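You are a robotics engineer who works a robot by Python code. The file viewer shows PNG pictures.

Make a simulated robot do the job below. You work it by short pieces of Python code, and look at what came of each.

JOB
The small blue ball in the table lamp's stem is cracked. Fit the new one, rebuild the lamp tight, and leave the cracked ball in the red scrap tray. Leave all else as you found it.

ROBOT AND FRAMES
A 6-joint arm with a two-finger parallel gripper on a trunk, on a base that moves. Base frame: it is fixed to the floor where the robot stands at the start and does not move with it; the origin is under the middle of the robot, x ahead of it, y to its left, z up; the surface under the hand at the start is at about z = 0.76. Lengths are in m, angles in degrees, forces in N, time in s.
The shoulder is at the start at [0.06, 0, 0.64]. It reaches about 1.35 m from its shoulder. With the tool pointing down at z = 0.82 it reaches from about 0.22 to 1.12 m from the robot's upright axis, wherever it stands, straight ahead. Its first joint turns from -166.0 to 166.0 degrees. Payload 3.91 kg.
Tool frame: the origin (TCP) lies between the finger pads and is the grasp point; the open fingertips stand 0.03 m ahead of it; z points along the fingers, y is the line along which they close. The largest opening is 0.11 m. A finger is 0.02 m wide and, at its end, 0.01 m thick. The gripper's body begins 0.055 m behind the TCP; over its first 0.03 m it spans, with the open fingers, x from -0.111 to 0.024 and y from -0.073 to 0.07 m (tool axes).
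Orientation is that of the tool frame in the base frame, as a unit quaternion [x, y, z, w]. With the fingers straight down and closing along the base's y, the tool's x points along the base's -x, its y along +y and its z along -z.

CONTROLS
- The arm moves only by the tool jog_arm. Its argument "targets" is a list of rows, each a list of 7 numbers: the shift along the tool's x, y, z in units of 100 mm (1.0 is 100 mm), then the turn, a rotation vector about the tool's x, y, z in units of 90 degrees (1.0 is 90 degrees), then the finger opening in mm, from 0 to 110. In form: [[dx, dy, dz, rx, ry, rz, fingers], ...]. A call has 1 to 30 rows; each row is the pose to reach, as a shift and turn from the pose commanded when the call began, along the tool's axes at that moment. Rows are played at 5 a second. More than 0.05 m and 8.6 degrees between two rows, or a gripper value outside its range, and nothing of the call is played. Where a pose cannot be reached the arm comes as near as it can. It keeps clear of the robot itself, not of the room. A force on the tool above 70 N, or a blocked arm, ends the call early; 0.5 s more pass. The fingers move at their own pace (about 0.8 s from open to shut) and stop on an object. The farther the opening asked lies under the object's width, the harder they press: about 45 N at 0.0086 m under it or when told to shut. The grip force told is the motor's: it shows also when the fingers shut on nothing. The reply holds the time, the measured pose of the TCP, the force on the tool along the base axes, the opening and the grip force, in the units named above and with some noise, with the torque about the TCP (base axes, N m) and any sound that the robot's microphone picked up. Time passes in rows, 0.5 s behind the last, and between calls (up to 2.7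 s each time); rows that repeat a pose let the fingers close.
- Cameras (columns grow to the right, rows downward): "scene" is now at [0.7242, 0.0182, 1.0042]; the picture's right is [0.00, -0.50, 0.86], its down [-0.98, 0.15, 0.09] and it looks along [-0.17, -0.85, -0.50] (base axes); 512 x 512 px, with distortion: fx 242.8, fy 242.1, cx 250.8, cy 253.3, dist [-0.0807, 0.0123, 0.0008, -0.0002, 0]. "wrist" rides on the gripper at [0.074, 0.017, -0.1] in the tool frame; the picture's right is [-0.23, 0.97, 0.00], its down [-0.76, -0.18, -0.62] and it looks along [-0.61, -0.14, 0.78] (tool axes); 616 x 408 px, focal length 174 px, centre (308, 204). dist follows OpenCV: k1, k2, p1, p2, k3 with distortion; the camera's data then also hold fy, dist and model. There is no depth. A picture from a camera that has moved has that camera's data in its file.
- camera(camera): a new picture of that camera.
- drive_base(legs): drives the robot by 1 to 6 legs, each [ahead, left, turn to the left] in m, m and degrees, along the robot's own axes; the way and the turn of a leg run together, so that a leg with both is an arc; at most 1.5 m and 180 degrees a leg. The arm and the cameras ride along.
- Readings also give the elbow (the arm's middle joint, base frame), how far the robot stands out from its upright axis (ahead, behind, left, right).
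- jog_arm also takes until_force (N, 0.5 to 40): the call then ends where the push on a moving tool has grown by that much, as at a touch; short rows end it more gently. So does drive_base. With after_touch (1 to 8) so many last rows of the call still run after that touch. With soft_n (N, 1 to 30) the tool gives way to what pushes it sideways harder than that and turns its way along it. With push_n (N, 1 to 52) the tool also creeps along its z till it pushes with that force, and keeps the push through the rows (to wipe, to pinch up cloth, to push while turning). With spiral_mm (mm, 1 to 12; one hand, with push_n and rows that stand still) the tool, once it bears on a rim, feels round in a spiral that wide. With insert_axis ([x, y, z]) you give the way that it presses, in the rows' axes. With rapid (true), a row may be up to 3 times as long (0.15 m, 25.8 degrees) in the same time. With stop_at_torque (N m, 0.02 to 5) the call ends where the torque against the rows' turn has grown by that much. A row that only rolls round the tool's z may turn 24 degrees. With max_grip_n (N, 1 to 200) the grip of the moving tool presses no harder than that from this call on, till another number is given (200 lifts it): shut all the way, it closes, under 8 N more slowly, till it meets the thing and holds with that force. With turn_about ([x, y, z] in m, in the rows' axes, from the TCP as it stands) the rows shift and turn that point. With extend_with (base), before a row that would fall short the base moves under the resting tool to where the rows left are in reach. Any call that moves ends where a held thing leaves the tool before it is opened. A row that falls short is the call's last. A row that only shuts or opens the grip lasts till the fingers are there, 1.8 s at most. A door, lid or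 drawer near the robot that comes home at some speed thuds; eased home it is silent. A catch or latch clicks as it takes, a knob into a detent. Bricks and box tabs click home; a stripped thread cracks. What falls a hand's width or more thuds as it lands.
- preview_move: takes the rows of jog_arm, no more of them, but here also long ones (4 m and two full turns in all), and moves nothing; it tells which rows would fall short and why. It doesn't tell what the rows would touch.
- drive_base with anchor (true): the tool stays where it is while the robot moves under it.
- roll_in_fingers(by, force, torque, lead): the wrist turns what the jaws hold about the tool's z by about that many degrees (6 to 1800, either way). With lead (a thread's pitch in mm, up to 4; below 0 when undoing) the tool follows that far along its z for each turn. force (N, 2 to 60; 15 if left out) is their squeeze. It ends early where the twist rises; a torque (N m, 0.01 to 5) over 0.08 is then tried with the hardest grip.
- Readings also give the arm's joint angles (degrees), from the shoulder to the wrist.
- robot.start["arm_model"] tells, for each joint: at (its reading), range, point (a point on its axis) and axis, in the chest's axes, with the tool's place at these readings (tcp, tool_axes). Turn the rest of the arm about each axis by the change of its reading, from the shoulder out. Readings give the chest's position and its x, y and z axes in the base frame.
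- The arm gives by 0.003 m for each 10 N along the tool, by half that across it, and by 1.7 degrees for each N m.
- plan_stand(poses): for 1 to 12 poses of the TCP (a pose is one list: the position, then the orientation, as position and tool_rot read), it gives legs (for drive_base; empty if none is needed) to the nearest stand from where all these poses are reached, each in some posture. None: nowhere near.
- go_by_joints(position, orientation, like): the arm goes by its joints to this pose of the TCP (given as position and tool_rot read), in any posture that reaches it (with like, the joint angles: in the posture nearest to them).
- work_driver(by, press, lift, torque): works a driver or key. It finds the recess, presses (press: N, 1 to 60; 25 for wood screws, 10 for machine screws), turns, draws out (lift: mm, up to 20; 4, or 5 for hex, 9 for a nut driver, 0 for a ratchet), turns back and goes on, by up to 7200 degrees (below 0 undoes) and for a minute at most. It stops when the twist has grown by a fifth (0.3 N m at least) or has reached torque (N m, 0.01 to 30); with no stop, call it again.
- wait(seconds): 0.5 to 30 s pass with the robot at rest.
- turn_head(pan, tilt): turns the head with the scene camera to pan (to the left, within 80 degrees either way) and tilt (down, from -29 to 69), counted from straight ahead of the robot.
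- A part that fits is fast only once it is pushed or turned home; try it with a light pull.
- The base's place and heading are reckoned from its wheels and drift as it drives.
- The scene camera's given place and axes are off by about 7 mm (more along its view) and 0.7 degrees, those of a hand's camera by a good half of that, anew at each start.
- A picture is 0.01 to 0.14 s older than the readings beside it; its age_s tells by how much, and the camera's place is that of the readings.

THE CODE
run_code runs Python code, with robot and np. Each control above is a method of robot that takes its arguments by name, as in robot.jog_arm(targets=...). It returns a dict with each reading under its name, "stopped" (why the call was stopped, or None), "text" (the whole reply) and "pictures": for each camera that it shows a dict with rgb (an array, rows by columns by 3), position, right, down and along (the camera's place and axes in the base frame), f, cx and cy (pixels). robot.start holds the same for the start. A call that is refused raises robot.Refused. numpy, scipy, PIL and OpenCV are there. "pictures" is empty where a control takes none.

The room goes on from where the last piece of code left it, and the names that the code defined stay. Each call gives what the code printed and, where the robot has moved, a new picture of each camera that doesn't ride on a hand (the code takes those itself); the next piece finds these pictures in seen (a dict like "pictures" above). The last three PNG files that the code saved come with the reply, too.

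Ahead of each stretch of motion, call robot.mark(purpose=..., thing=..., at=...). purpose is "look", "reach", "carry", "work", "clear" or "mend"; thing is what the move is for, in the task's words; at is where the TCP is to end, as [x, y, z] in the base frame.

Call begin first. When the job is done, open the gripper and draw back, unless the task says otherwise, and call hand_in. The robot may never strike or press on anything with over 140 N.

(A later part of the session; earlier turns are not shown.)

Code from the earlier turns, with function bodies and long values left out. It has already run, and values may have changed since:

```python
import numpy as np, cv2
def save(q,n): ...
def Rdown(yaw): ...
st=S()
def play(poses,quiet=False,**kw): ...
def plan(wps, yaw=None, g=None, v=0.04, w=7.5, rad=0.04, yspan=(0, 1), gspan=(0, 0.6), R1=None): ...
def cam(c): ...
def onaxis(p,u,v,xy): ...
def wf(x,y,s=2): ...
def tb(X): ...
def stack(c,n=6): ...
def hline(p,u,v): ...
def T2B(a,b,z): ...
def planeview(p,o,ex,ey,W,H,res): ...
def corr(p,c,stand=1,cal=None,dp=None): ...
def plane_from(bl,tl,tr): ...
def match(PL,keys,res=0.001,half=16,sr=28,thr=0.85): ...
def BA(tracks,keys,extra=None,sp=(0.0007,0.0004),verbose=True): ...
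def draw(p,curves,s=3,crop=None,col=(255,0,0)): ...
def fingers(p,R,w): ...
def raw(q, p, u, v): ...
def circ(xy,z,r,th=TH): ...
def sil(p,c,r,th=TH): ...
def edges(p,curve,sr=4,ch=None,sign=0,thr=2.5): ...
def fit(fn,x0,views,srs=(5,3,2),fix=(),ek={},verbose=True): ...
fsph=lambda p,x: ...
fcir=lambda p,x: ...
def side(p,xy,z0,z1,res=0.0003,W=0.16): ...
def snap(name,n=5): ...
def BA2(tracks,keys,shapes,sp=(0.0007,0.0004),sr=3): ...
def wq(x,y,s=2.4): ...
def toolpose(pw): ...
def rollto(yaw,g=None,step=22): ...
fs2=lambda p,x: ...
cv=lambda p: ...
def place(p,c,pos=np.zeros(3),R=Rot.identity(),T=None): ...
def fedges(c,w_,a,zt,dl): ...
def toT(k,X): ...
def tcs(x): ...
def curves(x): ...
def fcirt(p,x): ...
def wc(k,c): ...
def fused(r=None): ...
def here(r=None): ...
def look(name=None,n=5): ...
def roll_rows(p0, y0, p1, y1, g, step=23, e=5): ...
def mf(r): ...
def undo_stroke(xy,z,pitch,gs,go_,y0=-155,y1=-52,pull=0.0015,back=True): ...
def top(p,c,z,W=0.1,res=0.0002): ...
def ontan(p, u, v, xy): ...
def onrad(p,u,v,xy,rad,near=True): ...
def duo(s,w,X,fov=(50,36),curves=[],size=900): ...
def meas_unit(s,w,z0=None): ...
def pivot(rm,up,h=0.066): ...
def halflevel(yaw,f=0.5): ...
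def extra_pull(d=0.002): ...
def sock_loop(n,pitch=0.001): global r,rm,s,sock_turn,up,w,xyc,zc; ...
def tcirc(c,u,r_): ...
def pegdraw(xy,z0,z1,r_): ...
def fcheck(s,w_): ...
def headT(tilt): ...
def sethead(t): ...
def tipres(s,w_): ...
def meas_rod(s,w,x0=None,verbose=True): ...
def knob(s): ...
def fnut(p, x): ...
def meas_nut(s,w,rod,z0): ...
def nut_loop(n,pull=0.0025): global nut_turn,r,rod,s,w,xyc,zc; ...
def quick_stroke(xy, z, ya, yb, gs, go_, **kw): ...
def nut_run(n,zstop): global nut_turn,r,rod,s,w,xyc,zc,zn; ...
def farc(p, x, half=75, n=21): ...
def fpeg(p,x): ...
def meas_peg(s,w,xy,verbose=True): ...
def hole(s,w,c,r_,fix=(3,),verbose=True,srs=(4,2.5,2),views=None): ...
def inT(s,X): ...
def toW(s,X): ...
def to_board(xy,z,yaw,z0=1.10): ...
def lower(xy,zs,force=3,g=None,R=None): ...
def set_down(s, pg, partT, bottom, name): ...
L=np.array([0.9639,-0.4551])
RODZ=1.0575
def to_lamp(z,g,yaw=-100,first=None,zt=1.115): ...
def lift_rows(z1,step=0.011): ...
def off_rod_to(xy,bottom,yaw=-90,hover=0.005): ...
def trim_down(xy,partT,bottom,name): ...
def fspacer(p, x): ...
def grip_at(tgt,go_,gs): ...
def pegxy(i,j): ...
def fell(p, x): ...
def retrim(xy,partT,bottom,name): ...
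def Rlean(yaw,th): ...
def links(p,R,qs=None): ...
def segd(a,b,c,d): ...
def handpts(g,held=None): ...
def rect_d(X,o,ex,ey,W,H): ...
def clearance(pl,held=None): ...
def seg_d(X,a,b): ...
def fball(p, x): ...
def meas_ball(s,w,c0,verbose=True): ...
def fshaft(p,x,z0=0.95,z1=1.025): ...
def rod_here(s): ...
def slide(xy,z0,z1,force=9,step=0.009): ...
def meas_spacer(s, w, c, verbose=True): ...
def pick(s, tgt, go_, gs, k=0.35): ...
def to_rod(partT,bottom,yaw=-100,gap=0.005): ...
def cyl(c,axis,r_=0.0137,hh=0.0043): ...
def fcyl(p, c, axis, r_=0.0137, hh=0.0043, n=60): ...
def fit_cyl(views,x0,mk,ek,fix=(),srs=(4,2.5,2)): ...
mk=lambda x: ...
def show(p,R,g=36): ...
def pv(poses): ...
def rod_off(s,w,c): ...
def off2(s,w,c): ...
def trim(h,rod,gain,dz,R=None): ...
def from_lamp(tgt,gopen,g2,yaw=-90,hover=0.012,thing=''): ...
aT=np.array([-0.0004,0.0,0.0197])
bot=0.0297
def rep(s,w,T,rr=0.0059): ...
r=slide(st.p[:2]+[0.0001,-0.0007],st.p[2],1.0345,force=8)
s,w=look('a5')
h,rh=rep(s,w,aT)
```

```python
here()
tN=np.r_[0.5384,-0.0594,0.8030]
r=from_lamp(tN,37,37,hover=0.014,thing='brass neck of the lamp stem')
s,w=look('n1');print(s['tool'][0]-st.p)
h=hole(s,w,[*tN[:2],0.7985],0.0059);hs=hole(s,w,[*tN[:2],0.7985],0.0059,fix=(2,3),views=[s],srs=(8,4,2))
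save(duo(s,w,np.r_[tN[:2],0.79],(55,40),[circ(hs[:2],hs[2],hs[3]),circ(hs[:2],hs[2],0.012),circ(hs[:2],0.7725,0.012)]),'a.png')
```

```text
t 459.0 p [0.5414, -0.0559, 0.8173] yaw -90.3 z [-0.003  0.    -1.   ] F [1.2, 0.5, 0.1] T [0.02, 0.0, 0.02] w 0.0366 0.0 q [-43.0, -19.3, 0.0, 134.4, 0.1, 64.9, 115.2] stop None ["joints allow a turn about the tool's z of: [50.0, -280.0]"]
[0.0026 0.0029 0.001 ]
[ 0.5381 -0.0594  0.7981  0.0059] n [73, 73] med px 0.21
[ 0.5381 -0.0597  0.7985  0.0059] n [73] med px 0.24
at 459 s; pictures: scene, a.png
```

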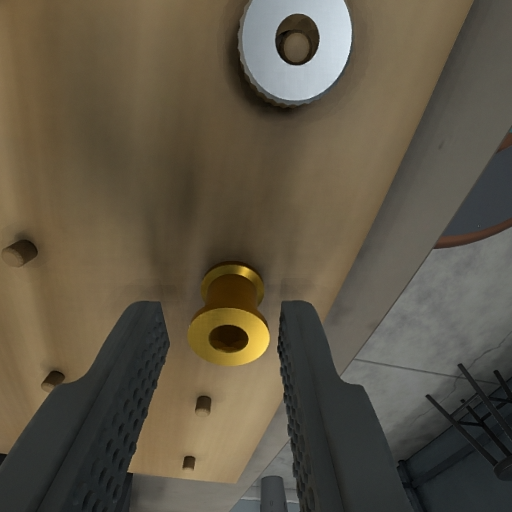

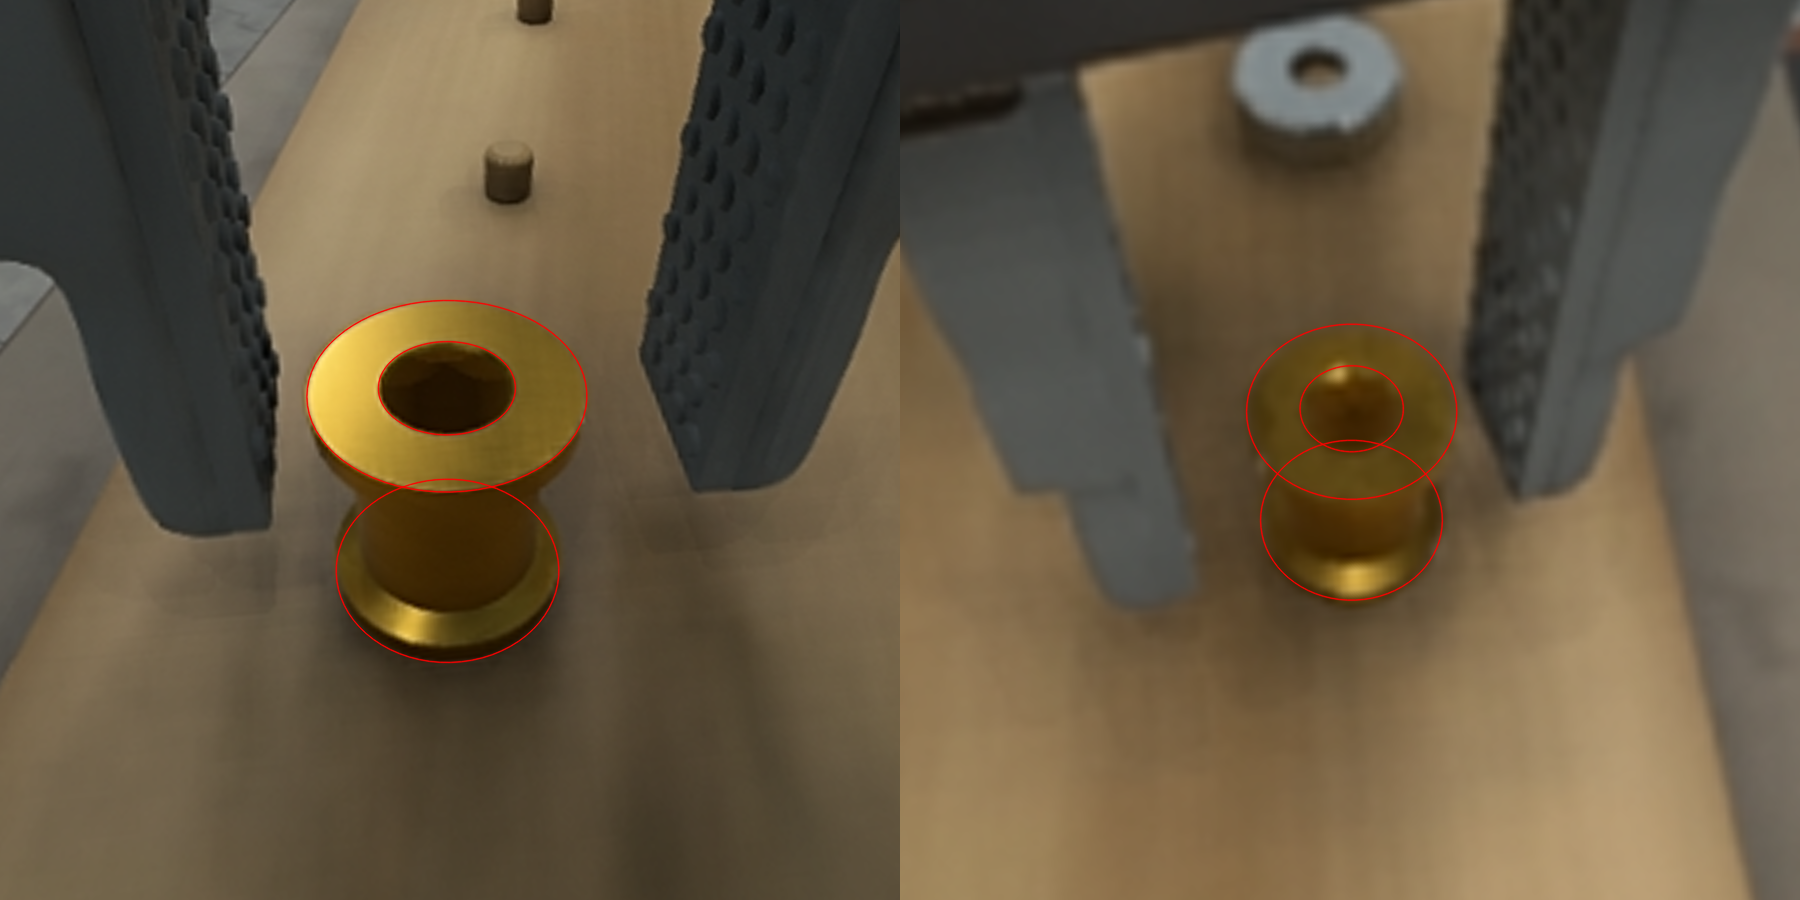

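```python
tg=np.r_[0.5381,-0.0595,0.8026]
r=pick(s,tg,37,17.5,k=0.4)
s,w=look('n2');print(s['tool'][0]-tg)
hs=hole(s,w,[*tg[:2],0.7985],0.0059,fix=(2,3),views=[s],srs=(8,4,2));h=hole(s,w,hs[:3],0.0059);print(inT(s,h[:3]),inT(s,hs[:3]))
ro=fit(fcir,[*hs[:3],0.012],[s,w],srs=(2,2),fix=(3,));print(inT(s,ro[:3]))
save(duo(s,w,np.r_[tN[:2],0.79],(55,40),[circ(hs[:2],hs[2],hs[3]),circ(hs[:2],hs[2],0.012),circ(hs[:2],0.7725,0.012)]),'a.png')
```

```text
t 460.6 p [0.5379, -0.0593, 0.8016] yaw -90.3 z [-0.004 -0.001 -1.   ] F [0.6, 0.5, 0.5] T [0.04, -0.01, 0.02] w 0.0233 26.3 q [-42.8, -18.9, 0.0, 135.8, 0.1, 63.2, 115.0] stop None ['mean force: [-0.08, 0.09, -0.06]', "joints allow a turn about the tool's z of: [50.0, -280.0]"]
[-0.0002  0.0006 -0.0002]
[ 0.5378 -0.0608  0.7985  0.0059] n [73] med px 0.40
[ 0.538  -0.0593  0.7975  0.0059] n [73, 54] med px 0.21
[-0.0003  0.0001  0.0049] [-0.0019 -0.      0.0039]
[ 0.5379 -0.0601  0.798   0.012 ] n [73, 73] med px 0.32
[-0.0012 -0.      0.0044]
at 461 s; pictures: scene, a.png
```

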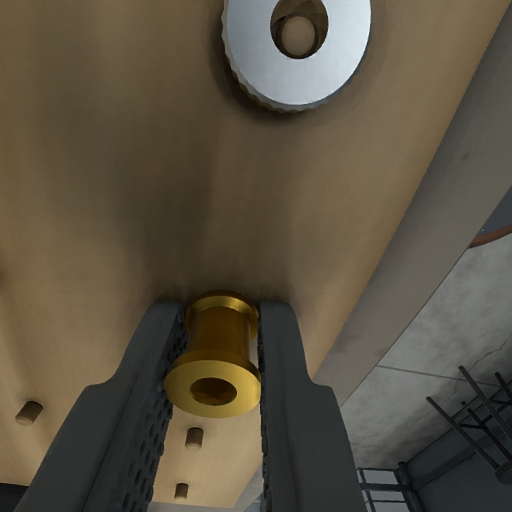

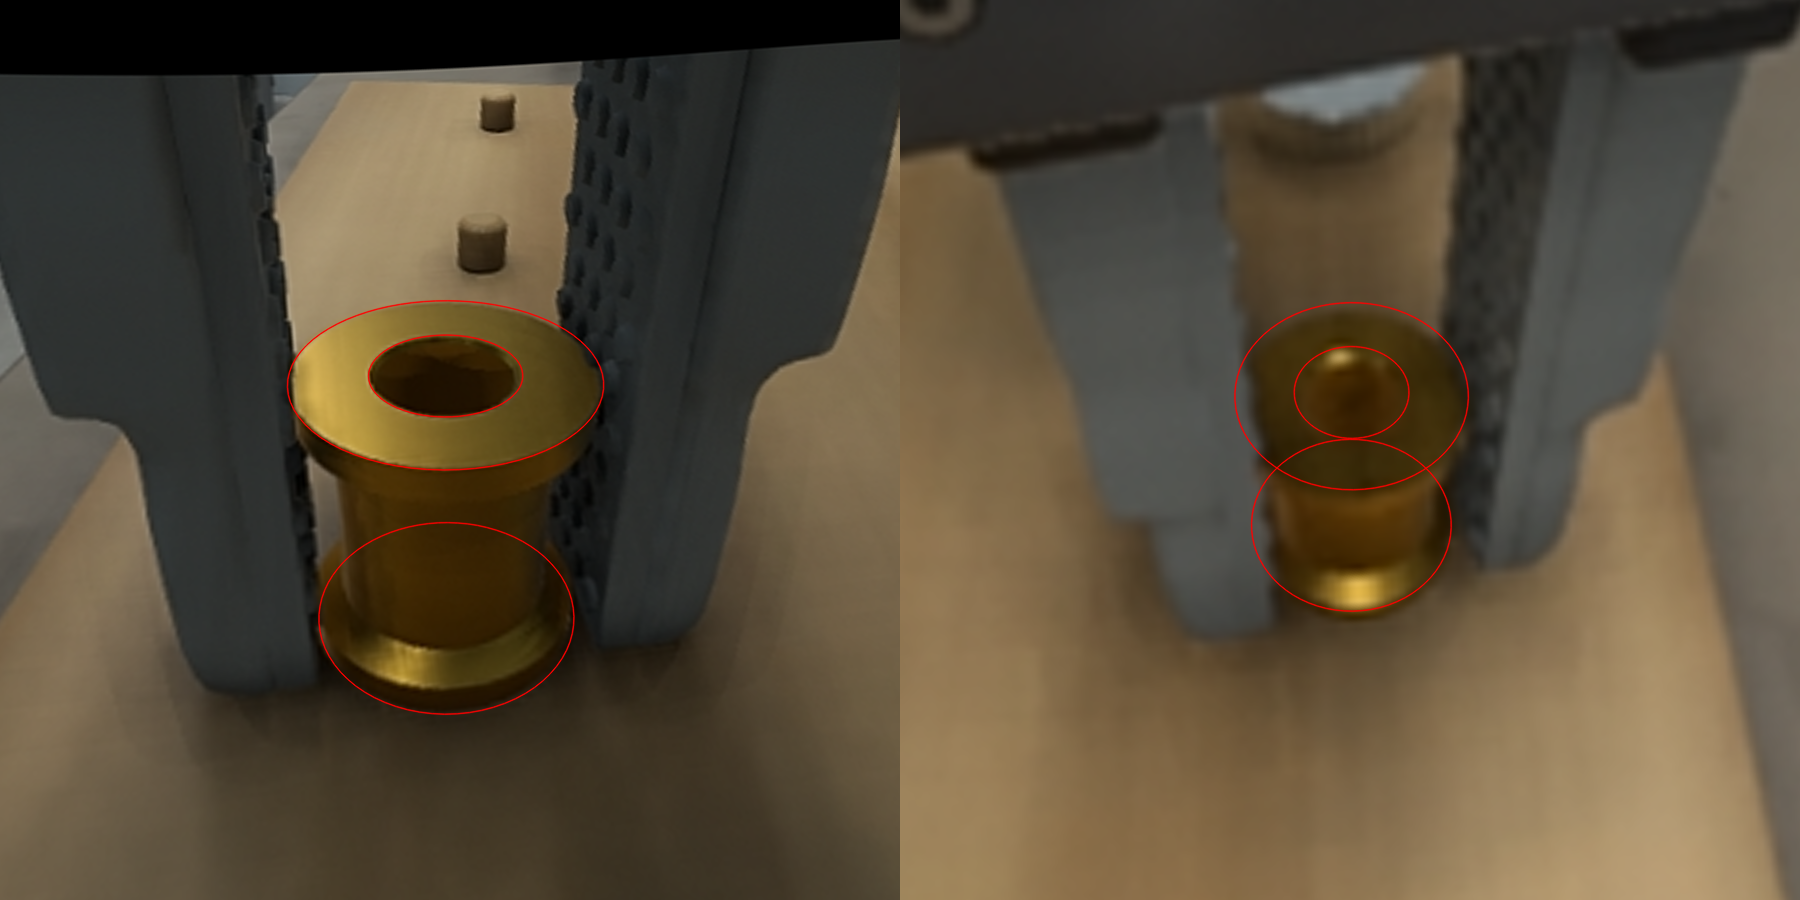

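```python
nT=np.array([-0.0006,0.0,0.0047]);bot=0.0305
robot.mark(purpose='carry',thing='brass neck onto the lamp rod',at=[float(L[0]),float(L[1]),1.0435])
st.g=16
r=to_rod(nT,bot,gap=0.006)
s,w=look('n3');print(s['tool'][0]-st.p)
h,rh=rep(s,w,nT)
c=toW(s,nT);ro=fit(fcir,[*c,0.012],[s,w],srs=(2,2),fix=(3,));print(inT(s,ro[:3]))
cb=toW(s,[nT[0],0,bot])
save(duo(s,w,np.r_[L,1.07],(60,40),[circ(h[:2],h[2],h[3]),circ(h[:2],h[2],0.012),circ(cb[:2],cb[2],0.012),circ(L,1.0375,0.005)]),'a.png')
```

```text
t 466.2 p [0.9664, -0.4542, 1.0943] yaw -100.0 z [ 0.002  0.001 -1.   ] F [-0.1, -0.8, 0.0] T [-0.01, 0.01, -0.02] w 0.0231 34.8 q [-0.2, 20.7, 0.0, 60.9, 0.1, 98.1, 82.0] stop None ["joints allow a turn about the tool's z of: [90.0, -250.0]"]
[0.0019 0.0005 0.0001]
bore in tool [-0.0006  0.      0.0047] bore-L [1.89 0.51] rod-L [ 0.82 -0.25] z 1.0894
[ 0.9657 -0.455   1.0897  0.012 ] n [73, 72] med px 0.21
[-0.001   0.      0.0045]
at 466 s; pictures: scene, a.png
```

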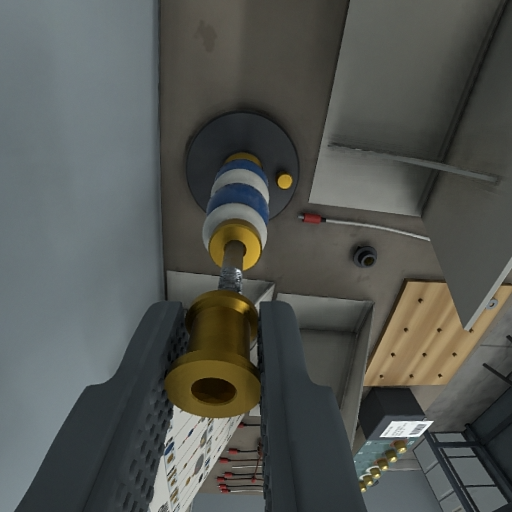

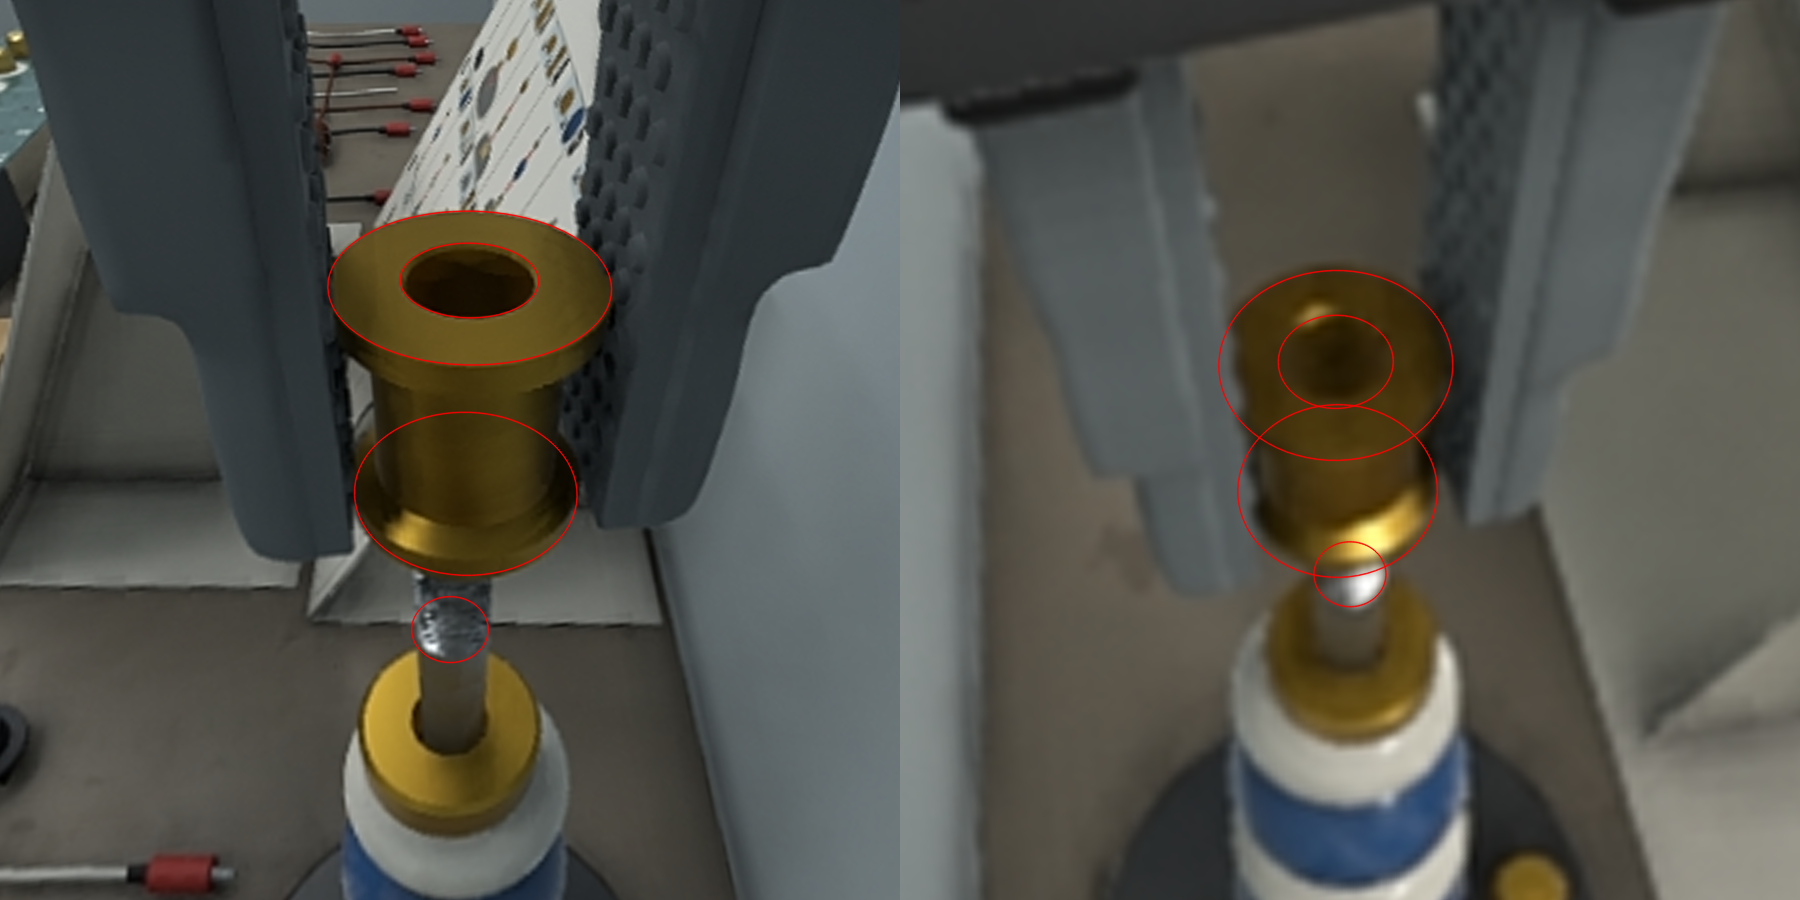

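```python
nT=np.array([-0.001,0,0.0045]);rod=L+[0.00035,-0.0001]
h=toW(s,nT);r=trim(h,rod,0.6,-0.0035)
s,w=look('n4');h,rh=rep(s,w,nT);print(mf(r),s['tool'][0]-st.p,(toW(s,[nT[0],0,bot])-np.r_[L,RODZ])*1e3)
```

```text
bore in tool [-0.0009 -0.      0.0045] bore-L [ 0.48 -0.29] rod-L [ 0.15 -0.05] z 1.0861
[ 0.2  0.1 -1.3] [0.0014 0.0001 0.0001] [ 0.5163 -0.3518  2.5561]
at 467 s; pictures: scene
```

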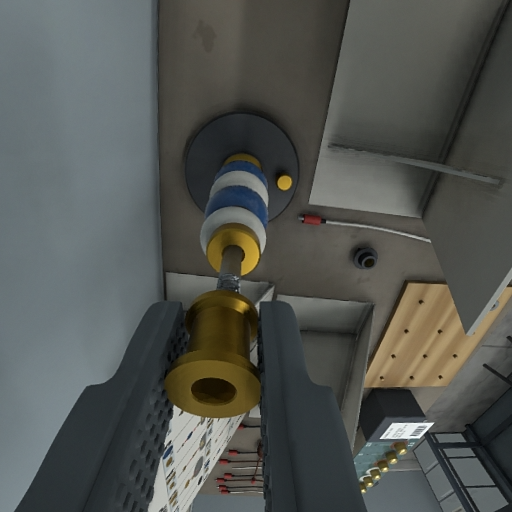

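```python
r=slide(st.p[:2]+[-0.0001,0.0003],st.p[2],1.0436,force=8)
s,w=look('n5');h,rh=rep(s,w,nT)
save(duo(s,w,h[:3]-[0,0,0.005],(64,40),[circ(h[:2],h[2],h[3])]),'a.png')
```

```text
t 470.9 p [0.9647, -0.4546, 1.0435] yaw -100.0 z [ 0.002  0.001 -1.   ] F [-0.2, 0.4, 2.3] T [-0.01, -0.06, -0.01] w 0.0231 35.1 q [-0.1, 19.6, 0.0, 67.9, 0.1, 92.2, 81.9] stop stopped in row 13: the force on the tool changed by as much as was asked; the commanded pose now lies on the row's line, as far along as the tool got ["joints allow a turn about the tool's z of: [90.0, -250.0]", "stopped in row 13: the force on the tool changed by as much as was asked; the commanded pose now lies on the row's line, as far along as the tool got"]
bore in tool [-0.0009 -0.      0.0045] bore-L [ 0.03 -0.31] rod-L [ 0.63 -0.21] z 1.0392
at 471 s; pictures: scene, a.png
```

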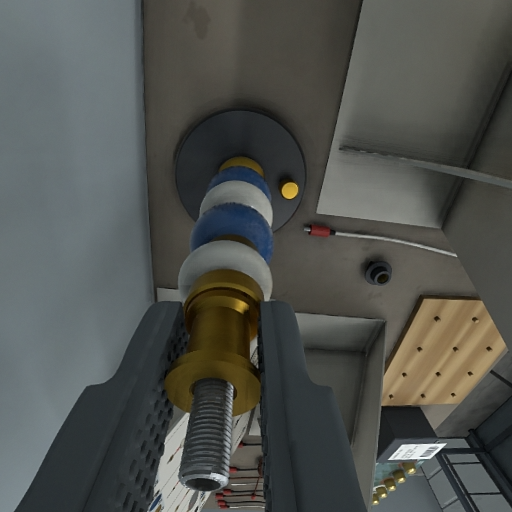

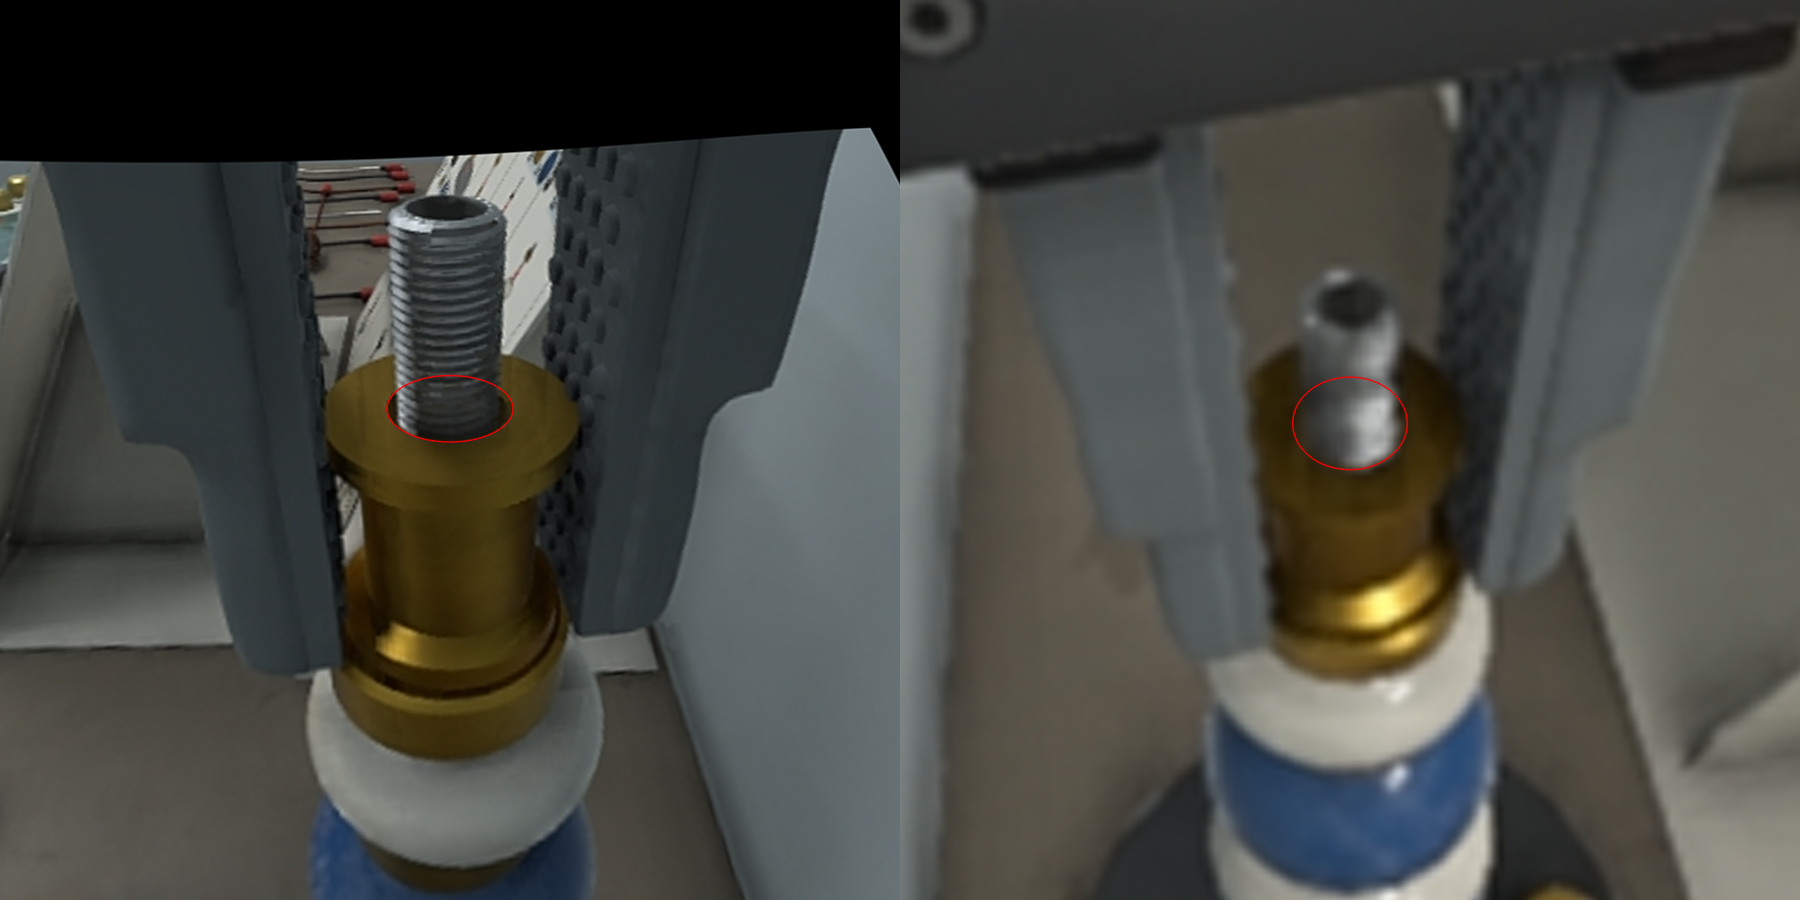

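```python
tipx=meas_rod(s,w,np.r_[L,RODZ,0.0032]);print('tip-L',(tipx[:2]-L)*1e3,'neck top under tip',tipx[2]-h[2],knob(s))
here()
tU=np.r_[0.5203,-0.1335,0.8026]
r=from_lamp(tU,35,36,hover=0.013,thing='knurled nut of the lamp')
s,w=look('u1');print(s['tool'][0]-st.p)
hs=hole(s,w,[*tU[:2],0.7835],0.005,fix=(2,3),views=[s],srs=(8,4,2));h=hole(s,w,hs[:3],0.005,fix=())
ro=fit(fcir,[*h[:3],0.0122],[s,w],srs=(3,2),ek=dict(ch=np.array([0,0,1.]),sign=-1))
save(duo(s,w,np.r_[tU[:2],0.78],(50,36),[circ(h[:2],h[2],h[3]),circ(ro[:2],ro[2],ro[3])]),'a.png')
```

```text
[ 0.9638 -0.4551  1.0576  0.0032] n [73, 73] med px 0.22
tip-L [-0.1251 -0.009 ] neck top under tip 0.018373799503456967 (array([ 0.9097, -0.4394]), array([ 0.9648, -0.4536,  0.779 ,  0.078 ]), np.float64(163.8))
t 476.4 p [0.518, -0.1332, 0.8171] yaw -89.9 z [-0.003 -0.003 -1.   ] F [-0.8, -0.3, 0.7] T [0.0, -0.02, 0.0] w 0.0349 0.1 q [-32.2, -24.3, 0.0, 137.9, -0.1, 66.6, 104.0] stop None ["joints allow a turn about the tool's z of: [60.0, -270.0]"]
[-0.0017  0.0005  0.0015]
[ 0.5198 -0.1339  0.7835  0.005 ] n [73] med px 0.18
[ 0.5199 -0.1335  0.7831  0.0049] n [73, 73] med px 0.19
[ 0.52   -0.1329  0.7824  0.0125] n [73, 73] med px 0.18
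at 476 s; pictures: scene, a.png
```

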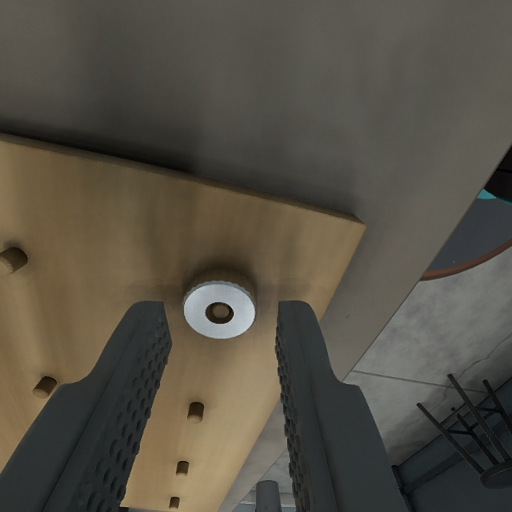

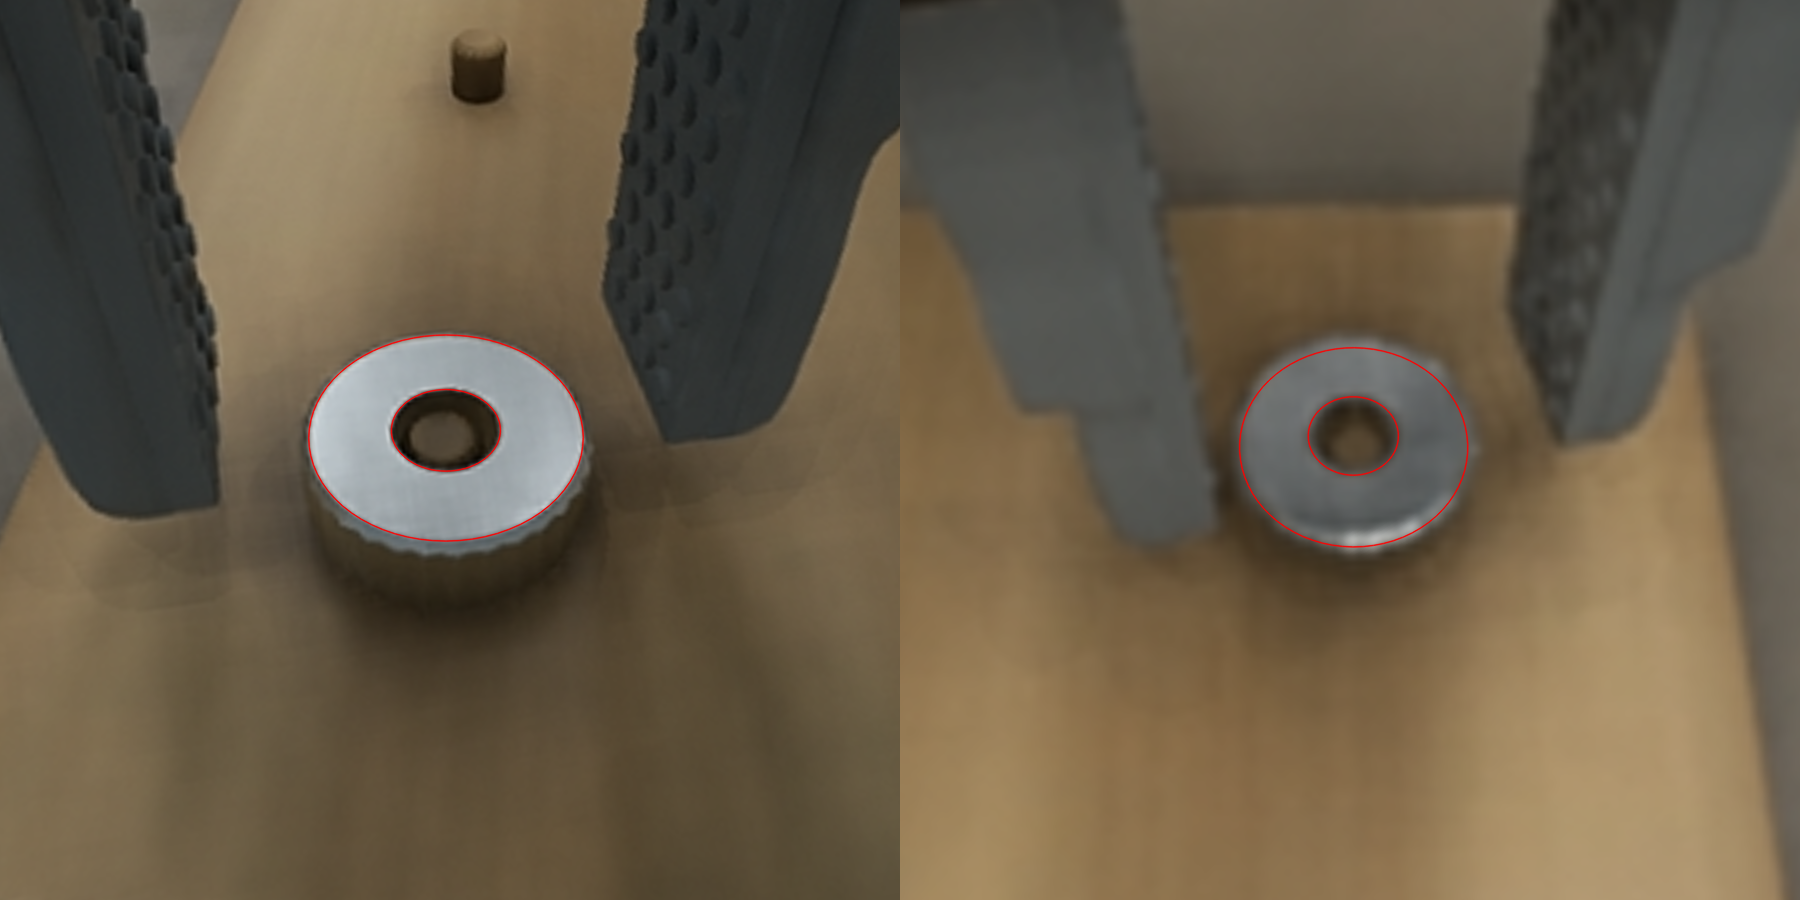

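```python
tg=np.r_[0.5199,-0.1334,0.8027]
r=pick(s,tg,35,18.5,k=0.4)
s,w=look('u2');print(s['tool'][0]-tg)
hs=hole(s,w,[*tg[:2],0.7831],0.0049,fix=(2,3),views=[s],srs=(8,4,2));h=hole(s,w,hs[:3],0.0049,fix=());print(inT(s,h[:3]),inT(s,hs[:3]))
save(duo(s,w,np.r_[tU[:2],0.78],(50,36),[circ(h[:2],h[2],h[3]),circ(h[:2],h[2],0.0124)]),'a.png')
```

```text
t 478.2 p [0.5193, -0.1341, 0.8014] yaw -89.9 z [-0.006 -0.003 -1.   ] F [0.0, 0.0, 0.0] T [0.01, 0.03, 0.0] w 0.0251 36.0 q [-32.1, -23.6, 0.0, 139.1, 0.0, 64.8, 103.9] stop None ['mean force: [0.0, 0.21, 0.13]', "joints allow a turn about the tool's z of: [60.0, -270.0]"]
[-0.0008  0.0001 -0.0002]
[ 0.5189 -0.1337  0.7831  0.0049] n [73] med px 0.02
[ 0.519  -0.1332  0.7827  0.0049] n [73, 73] med px 0.19
[ 0.0002 -0.      0.0198] [-0.0003 -0.0001  0.0194]
at 478 s; pictures: scene, a.png
```

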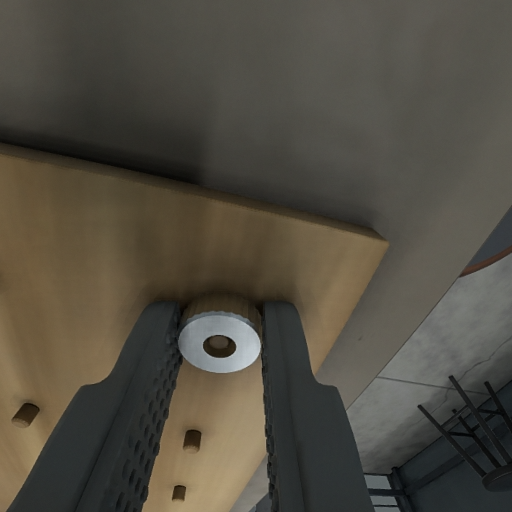

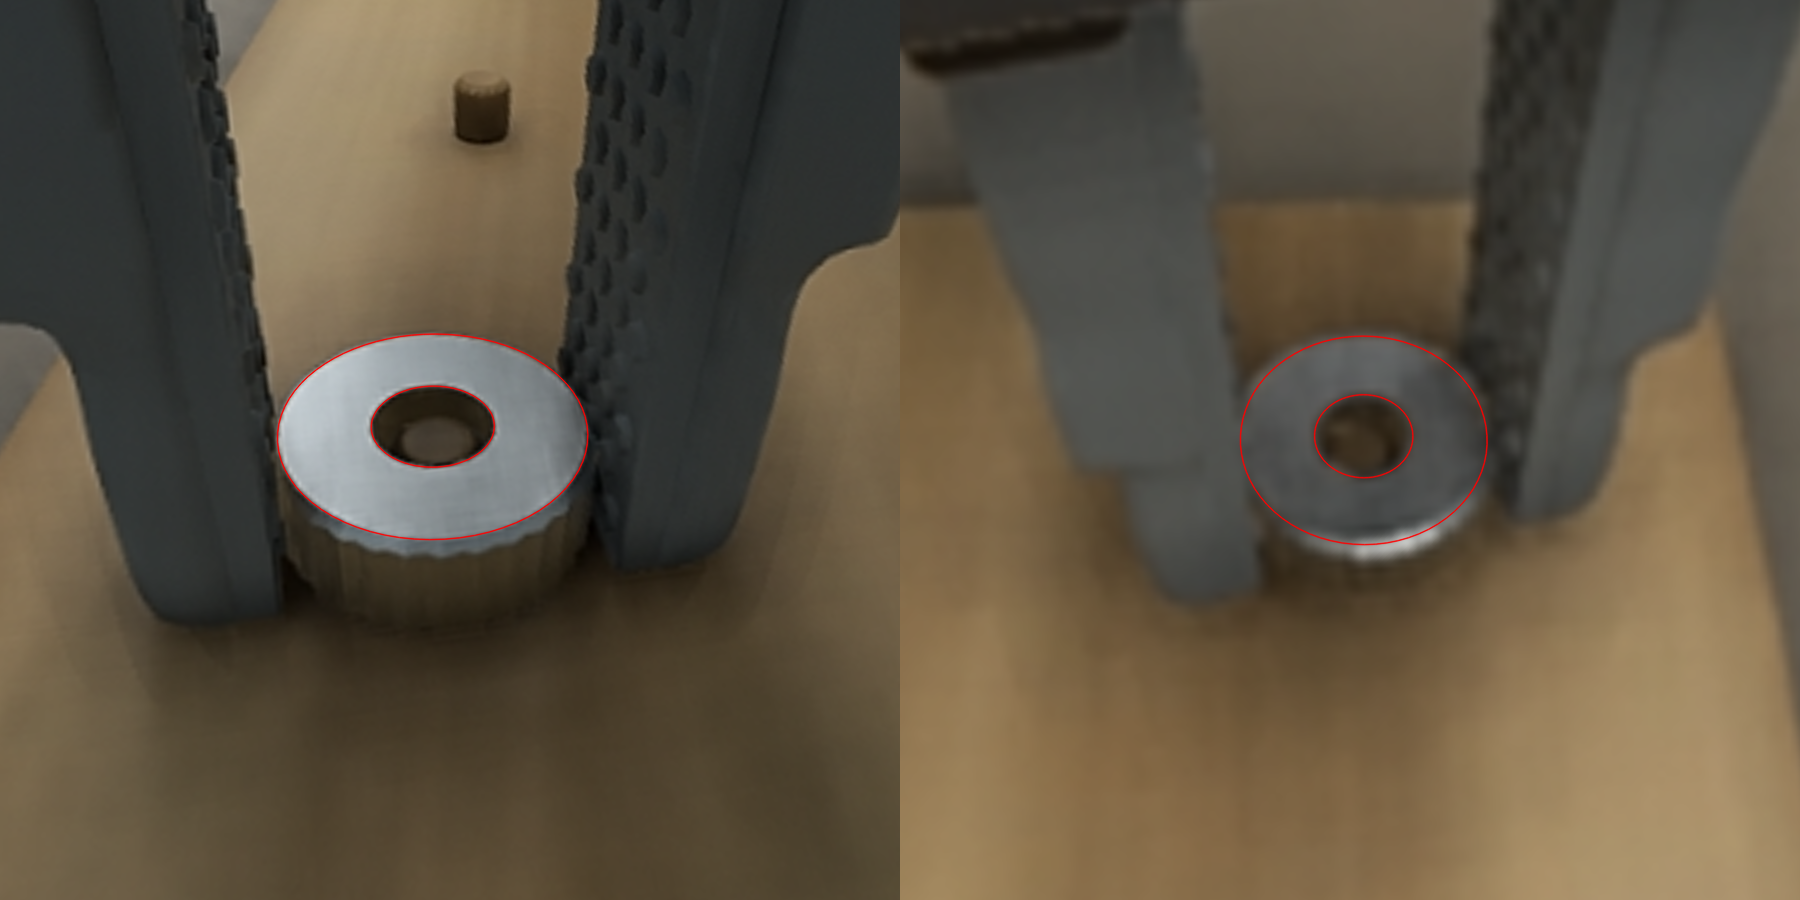

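```python
uT=np.array([0.0,0.0,0.0197]);bot=0.0303
robot.mark(purpose='carry',thing='knurled nut onto the lamp rod',at=[float(L[0]),float(L[1]),1.075])
R=Rdown(-55);tH=np.r_[L,RODZ+0.006+bot]
pre=[(st.p+[0,0,dz],st.R,st.g) for dz in(0.003,0.011)];keep=st.p.copy();st.p=pre[-1][0].copy()
pl=pre+plan([np.r_[st.p[:2],0.94],T2B(0.38,-0.05,tH[2]+0.025),tH+[0,0,0.03],tH+[0,0,0.005]],yaw=-55,v=0.04,rad=[0.06,0.1,0.022],yspan=(0.1,0.9));st.p=keep
pl+=[(tH+[0,0,dz],R,st.g) for dz in(0.002,0.0007,0)]
t=pv(pl);cl=clearance(pl);print(len(pl),t,cl)
assert t.startswith('every') and len(pl)<=30 and min(cl.values())>0.005
r=play(pl)
s,w=look('u3');print(s['tool'][0]-st.p)
h,rh=rep(s,w,uT,0.0049)
nk=hole(s,w,[*L,1.0392],0.012,verbose=False);nk=fit(fcir,[*L,1.0392,0.012],[s,w],srs=(3,2),fix=(3,))
save(duo(s,w,np.r_[L,1.055],(56,36),[circ(h[:2],h[2],h[3]),circ(L,1.0392,0.012),circ(L,1.0392,0.005)]),'a.png')
```

```text
26 every row is in reach {'back': 0.011, 'right': 0.586, 'fair': 0.066, 'mailer': 0.137, 'sheet': 0.178}
t 483.7 p [0.9636, -0.4577, 1.0931] yaw -55.3 z [-0.004  0.002 -1.   ] F [0.2, 1.0, -0.6] T [-0.02, -0.03, 0.06] w 0.0251 35.6 q [0.1, 20.7, 0.0, 61.1, 0.0, 98.2, 37.1] stop None ["joints allow a turn about the tool's z of: [130.0, -210.0]"]
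[-0.0005 -0.0021 -0.0009]
bore in tool [0.     0.     0.0197] bore-L [-0.5  -2.04] rod-L [-0.15 -0.07] z 1.0732
[ 0.9641 -0.4555  1.0395  0.012 ] n [56, 71] med px 0.24
at 484 s; pictures: scene, a.png
```

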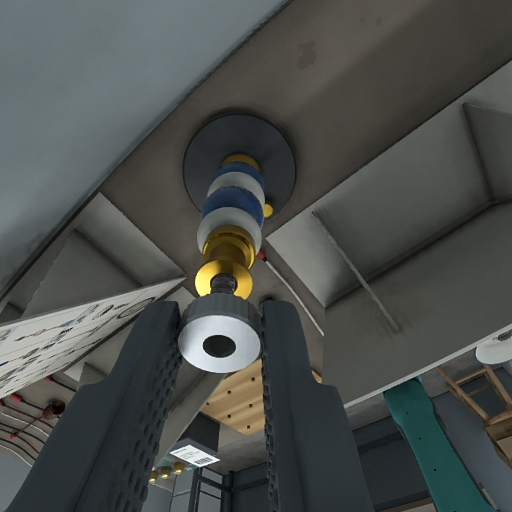

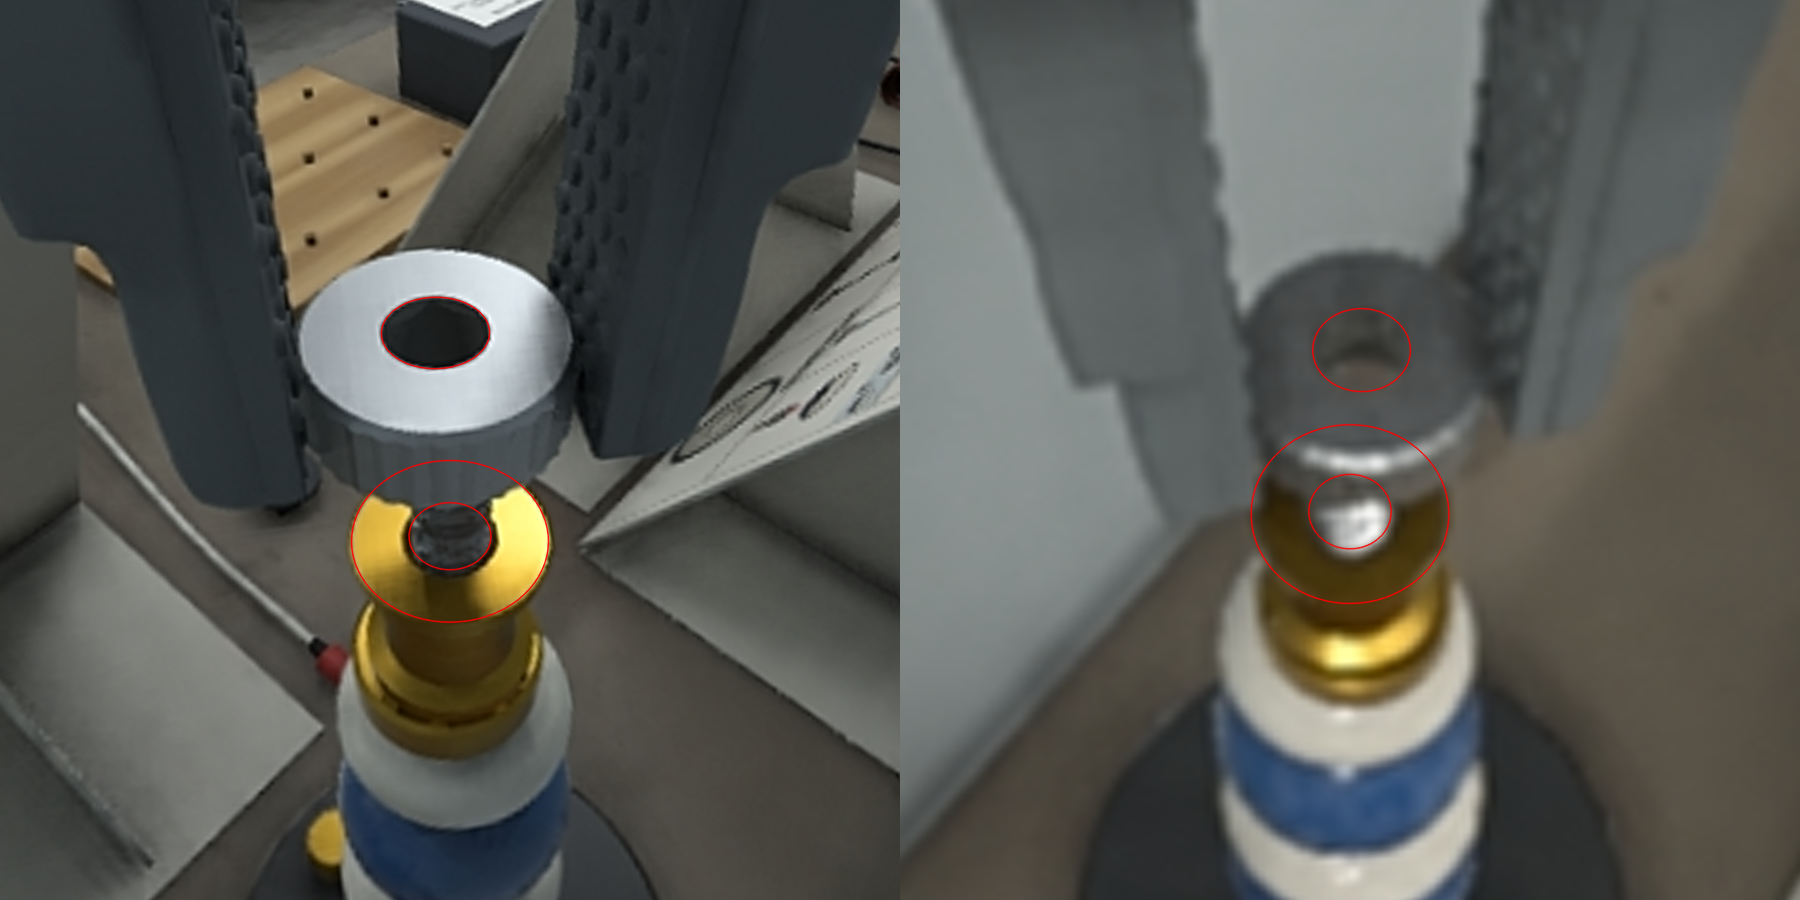

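```python
r=trim(h,L+[0.00005,-0.0001],0.6,-0.003)
s,w=look('u4');h,rh=rep(s,w,uT,0.0049);print(mf(r),s['tool'][0]-st.p,(toW(s,[0,0,bot])-np.r_[L,RODZ])*1e3)
nk=fit(fcir,[*L,1.0392,0.012],[s,w],srs=(3,2),fix=(3,));print((nk[:2]-L)*1e3)
```

```text
bore in tool [0.     0.     0.0197] bore-L [-0.32 -0.81] rod-L [0.57 0.27] z 1.0705
[-0.4  0.8 -0.5] [-0.0006 -0.002  -0.0006] [-0.3615 -0.8409  2.37  ]
[ 0.9642 -0.4561  1.0397  0.012 ] n [55, 70] med px 0.28
[ 0.3074 -0.9659]
at 485 s; pictures: scene
```

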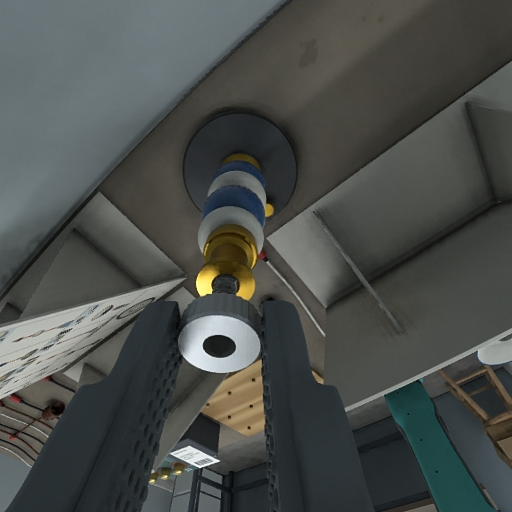

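```python
xy=st.p[:2]+[0.0003,0.0001];z0=st.p[2]
r=lower(xy,[z0-0.0005,z0-0.002,z0-0.004,z0-0.007,z0-0.010,z0-0.013,z0-0.0155,z0-0.018,z0-0.0195],force=5)
s,w=look('u5');h,rh=rep(s,w,uT,0.0049);print('nut top - tip',h[2]-RODZ)
save(duo(s,w,np.r_[L,1.055],(50,30),[circ(h[:2],h[2],h[3])]),'a.png')
```

```text
t 486.8 p [0.9647, -0.4556, 1.0749] yaw -55.3 z [-0.002  0.001 -1.   ] F [1.2, -0.6, 2.0] T [0.03, -0.02, 0.04] w 0.0251 35.2 q [-0.1, 20.2, 0.0, 63.7, 0.0, 96.0, 37.2] stop stopped in row 9: the force on the tool changed by as much as was asked; the commanded pose now lies on the row's line, as far along as the tool got ["joints allow a turn about the tool's z of: [130.0, -210.0]", "stopped in row 9: the force on the tool changed by as much as was asked; the commanded pose now lies on the row's line, as far along as the tool got"]
bore in tool [-0.0002 -0.0001  0.0197] bore-L [ 0.43 -0.76] rod-L [0.56 0.28] z 1.0554
nut top - tip -0.002131849301189259
at 487 s; pictures: scene, a.png
```

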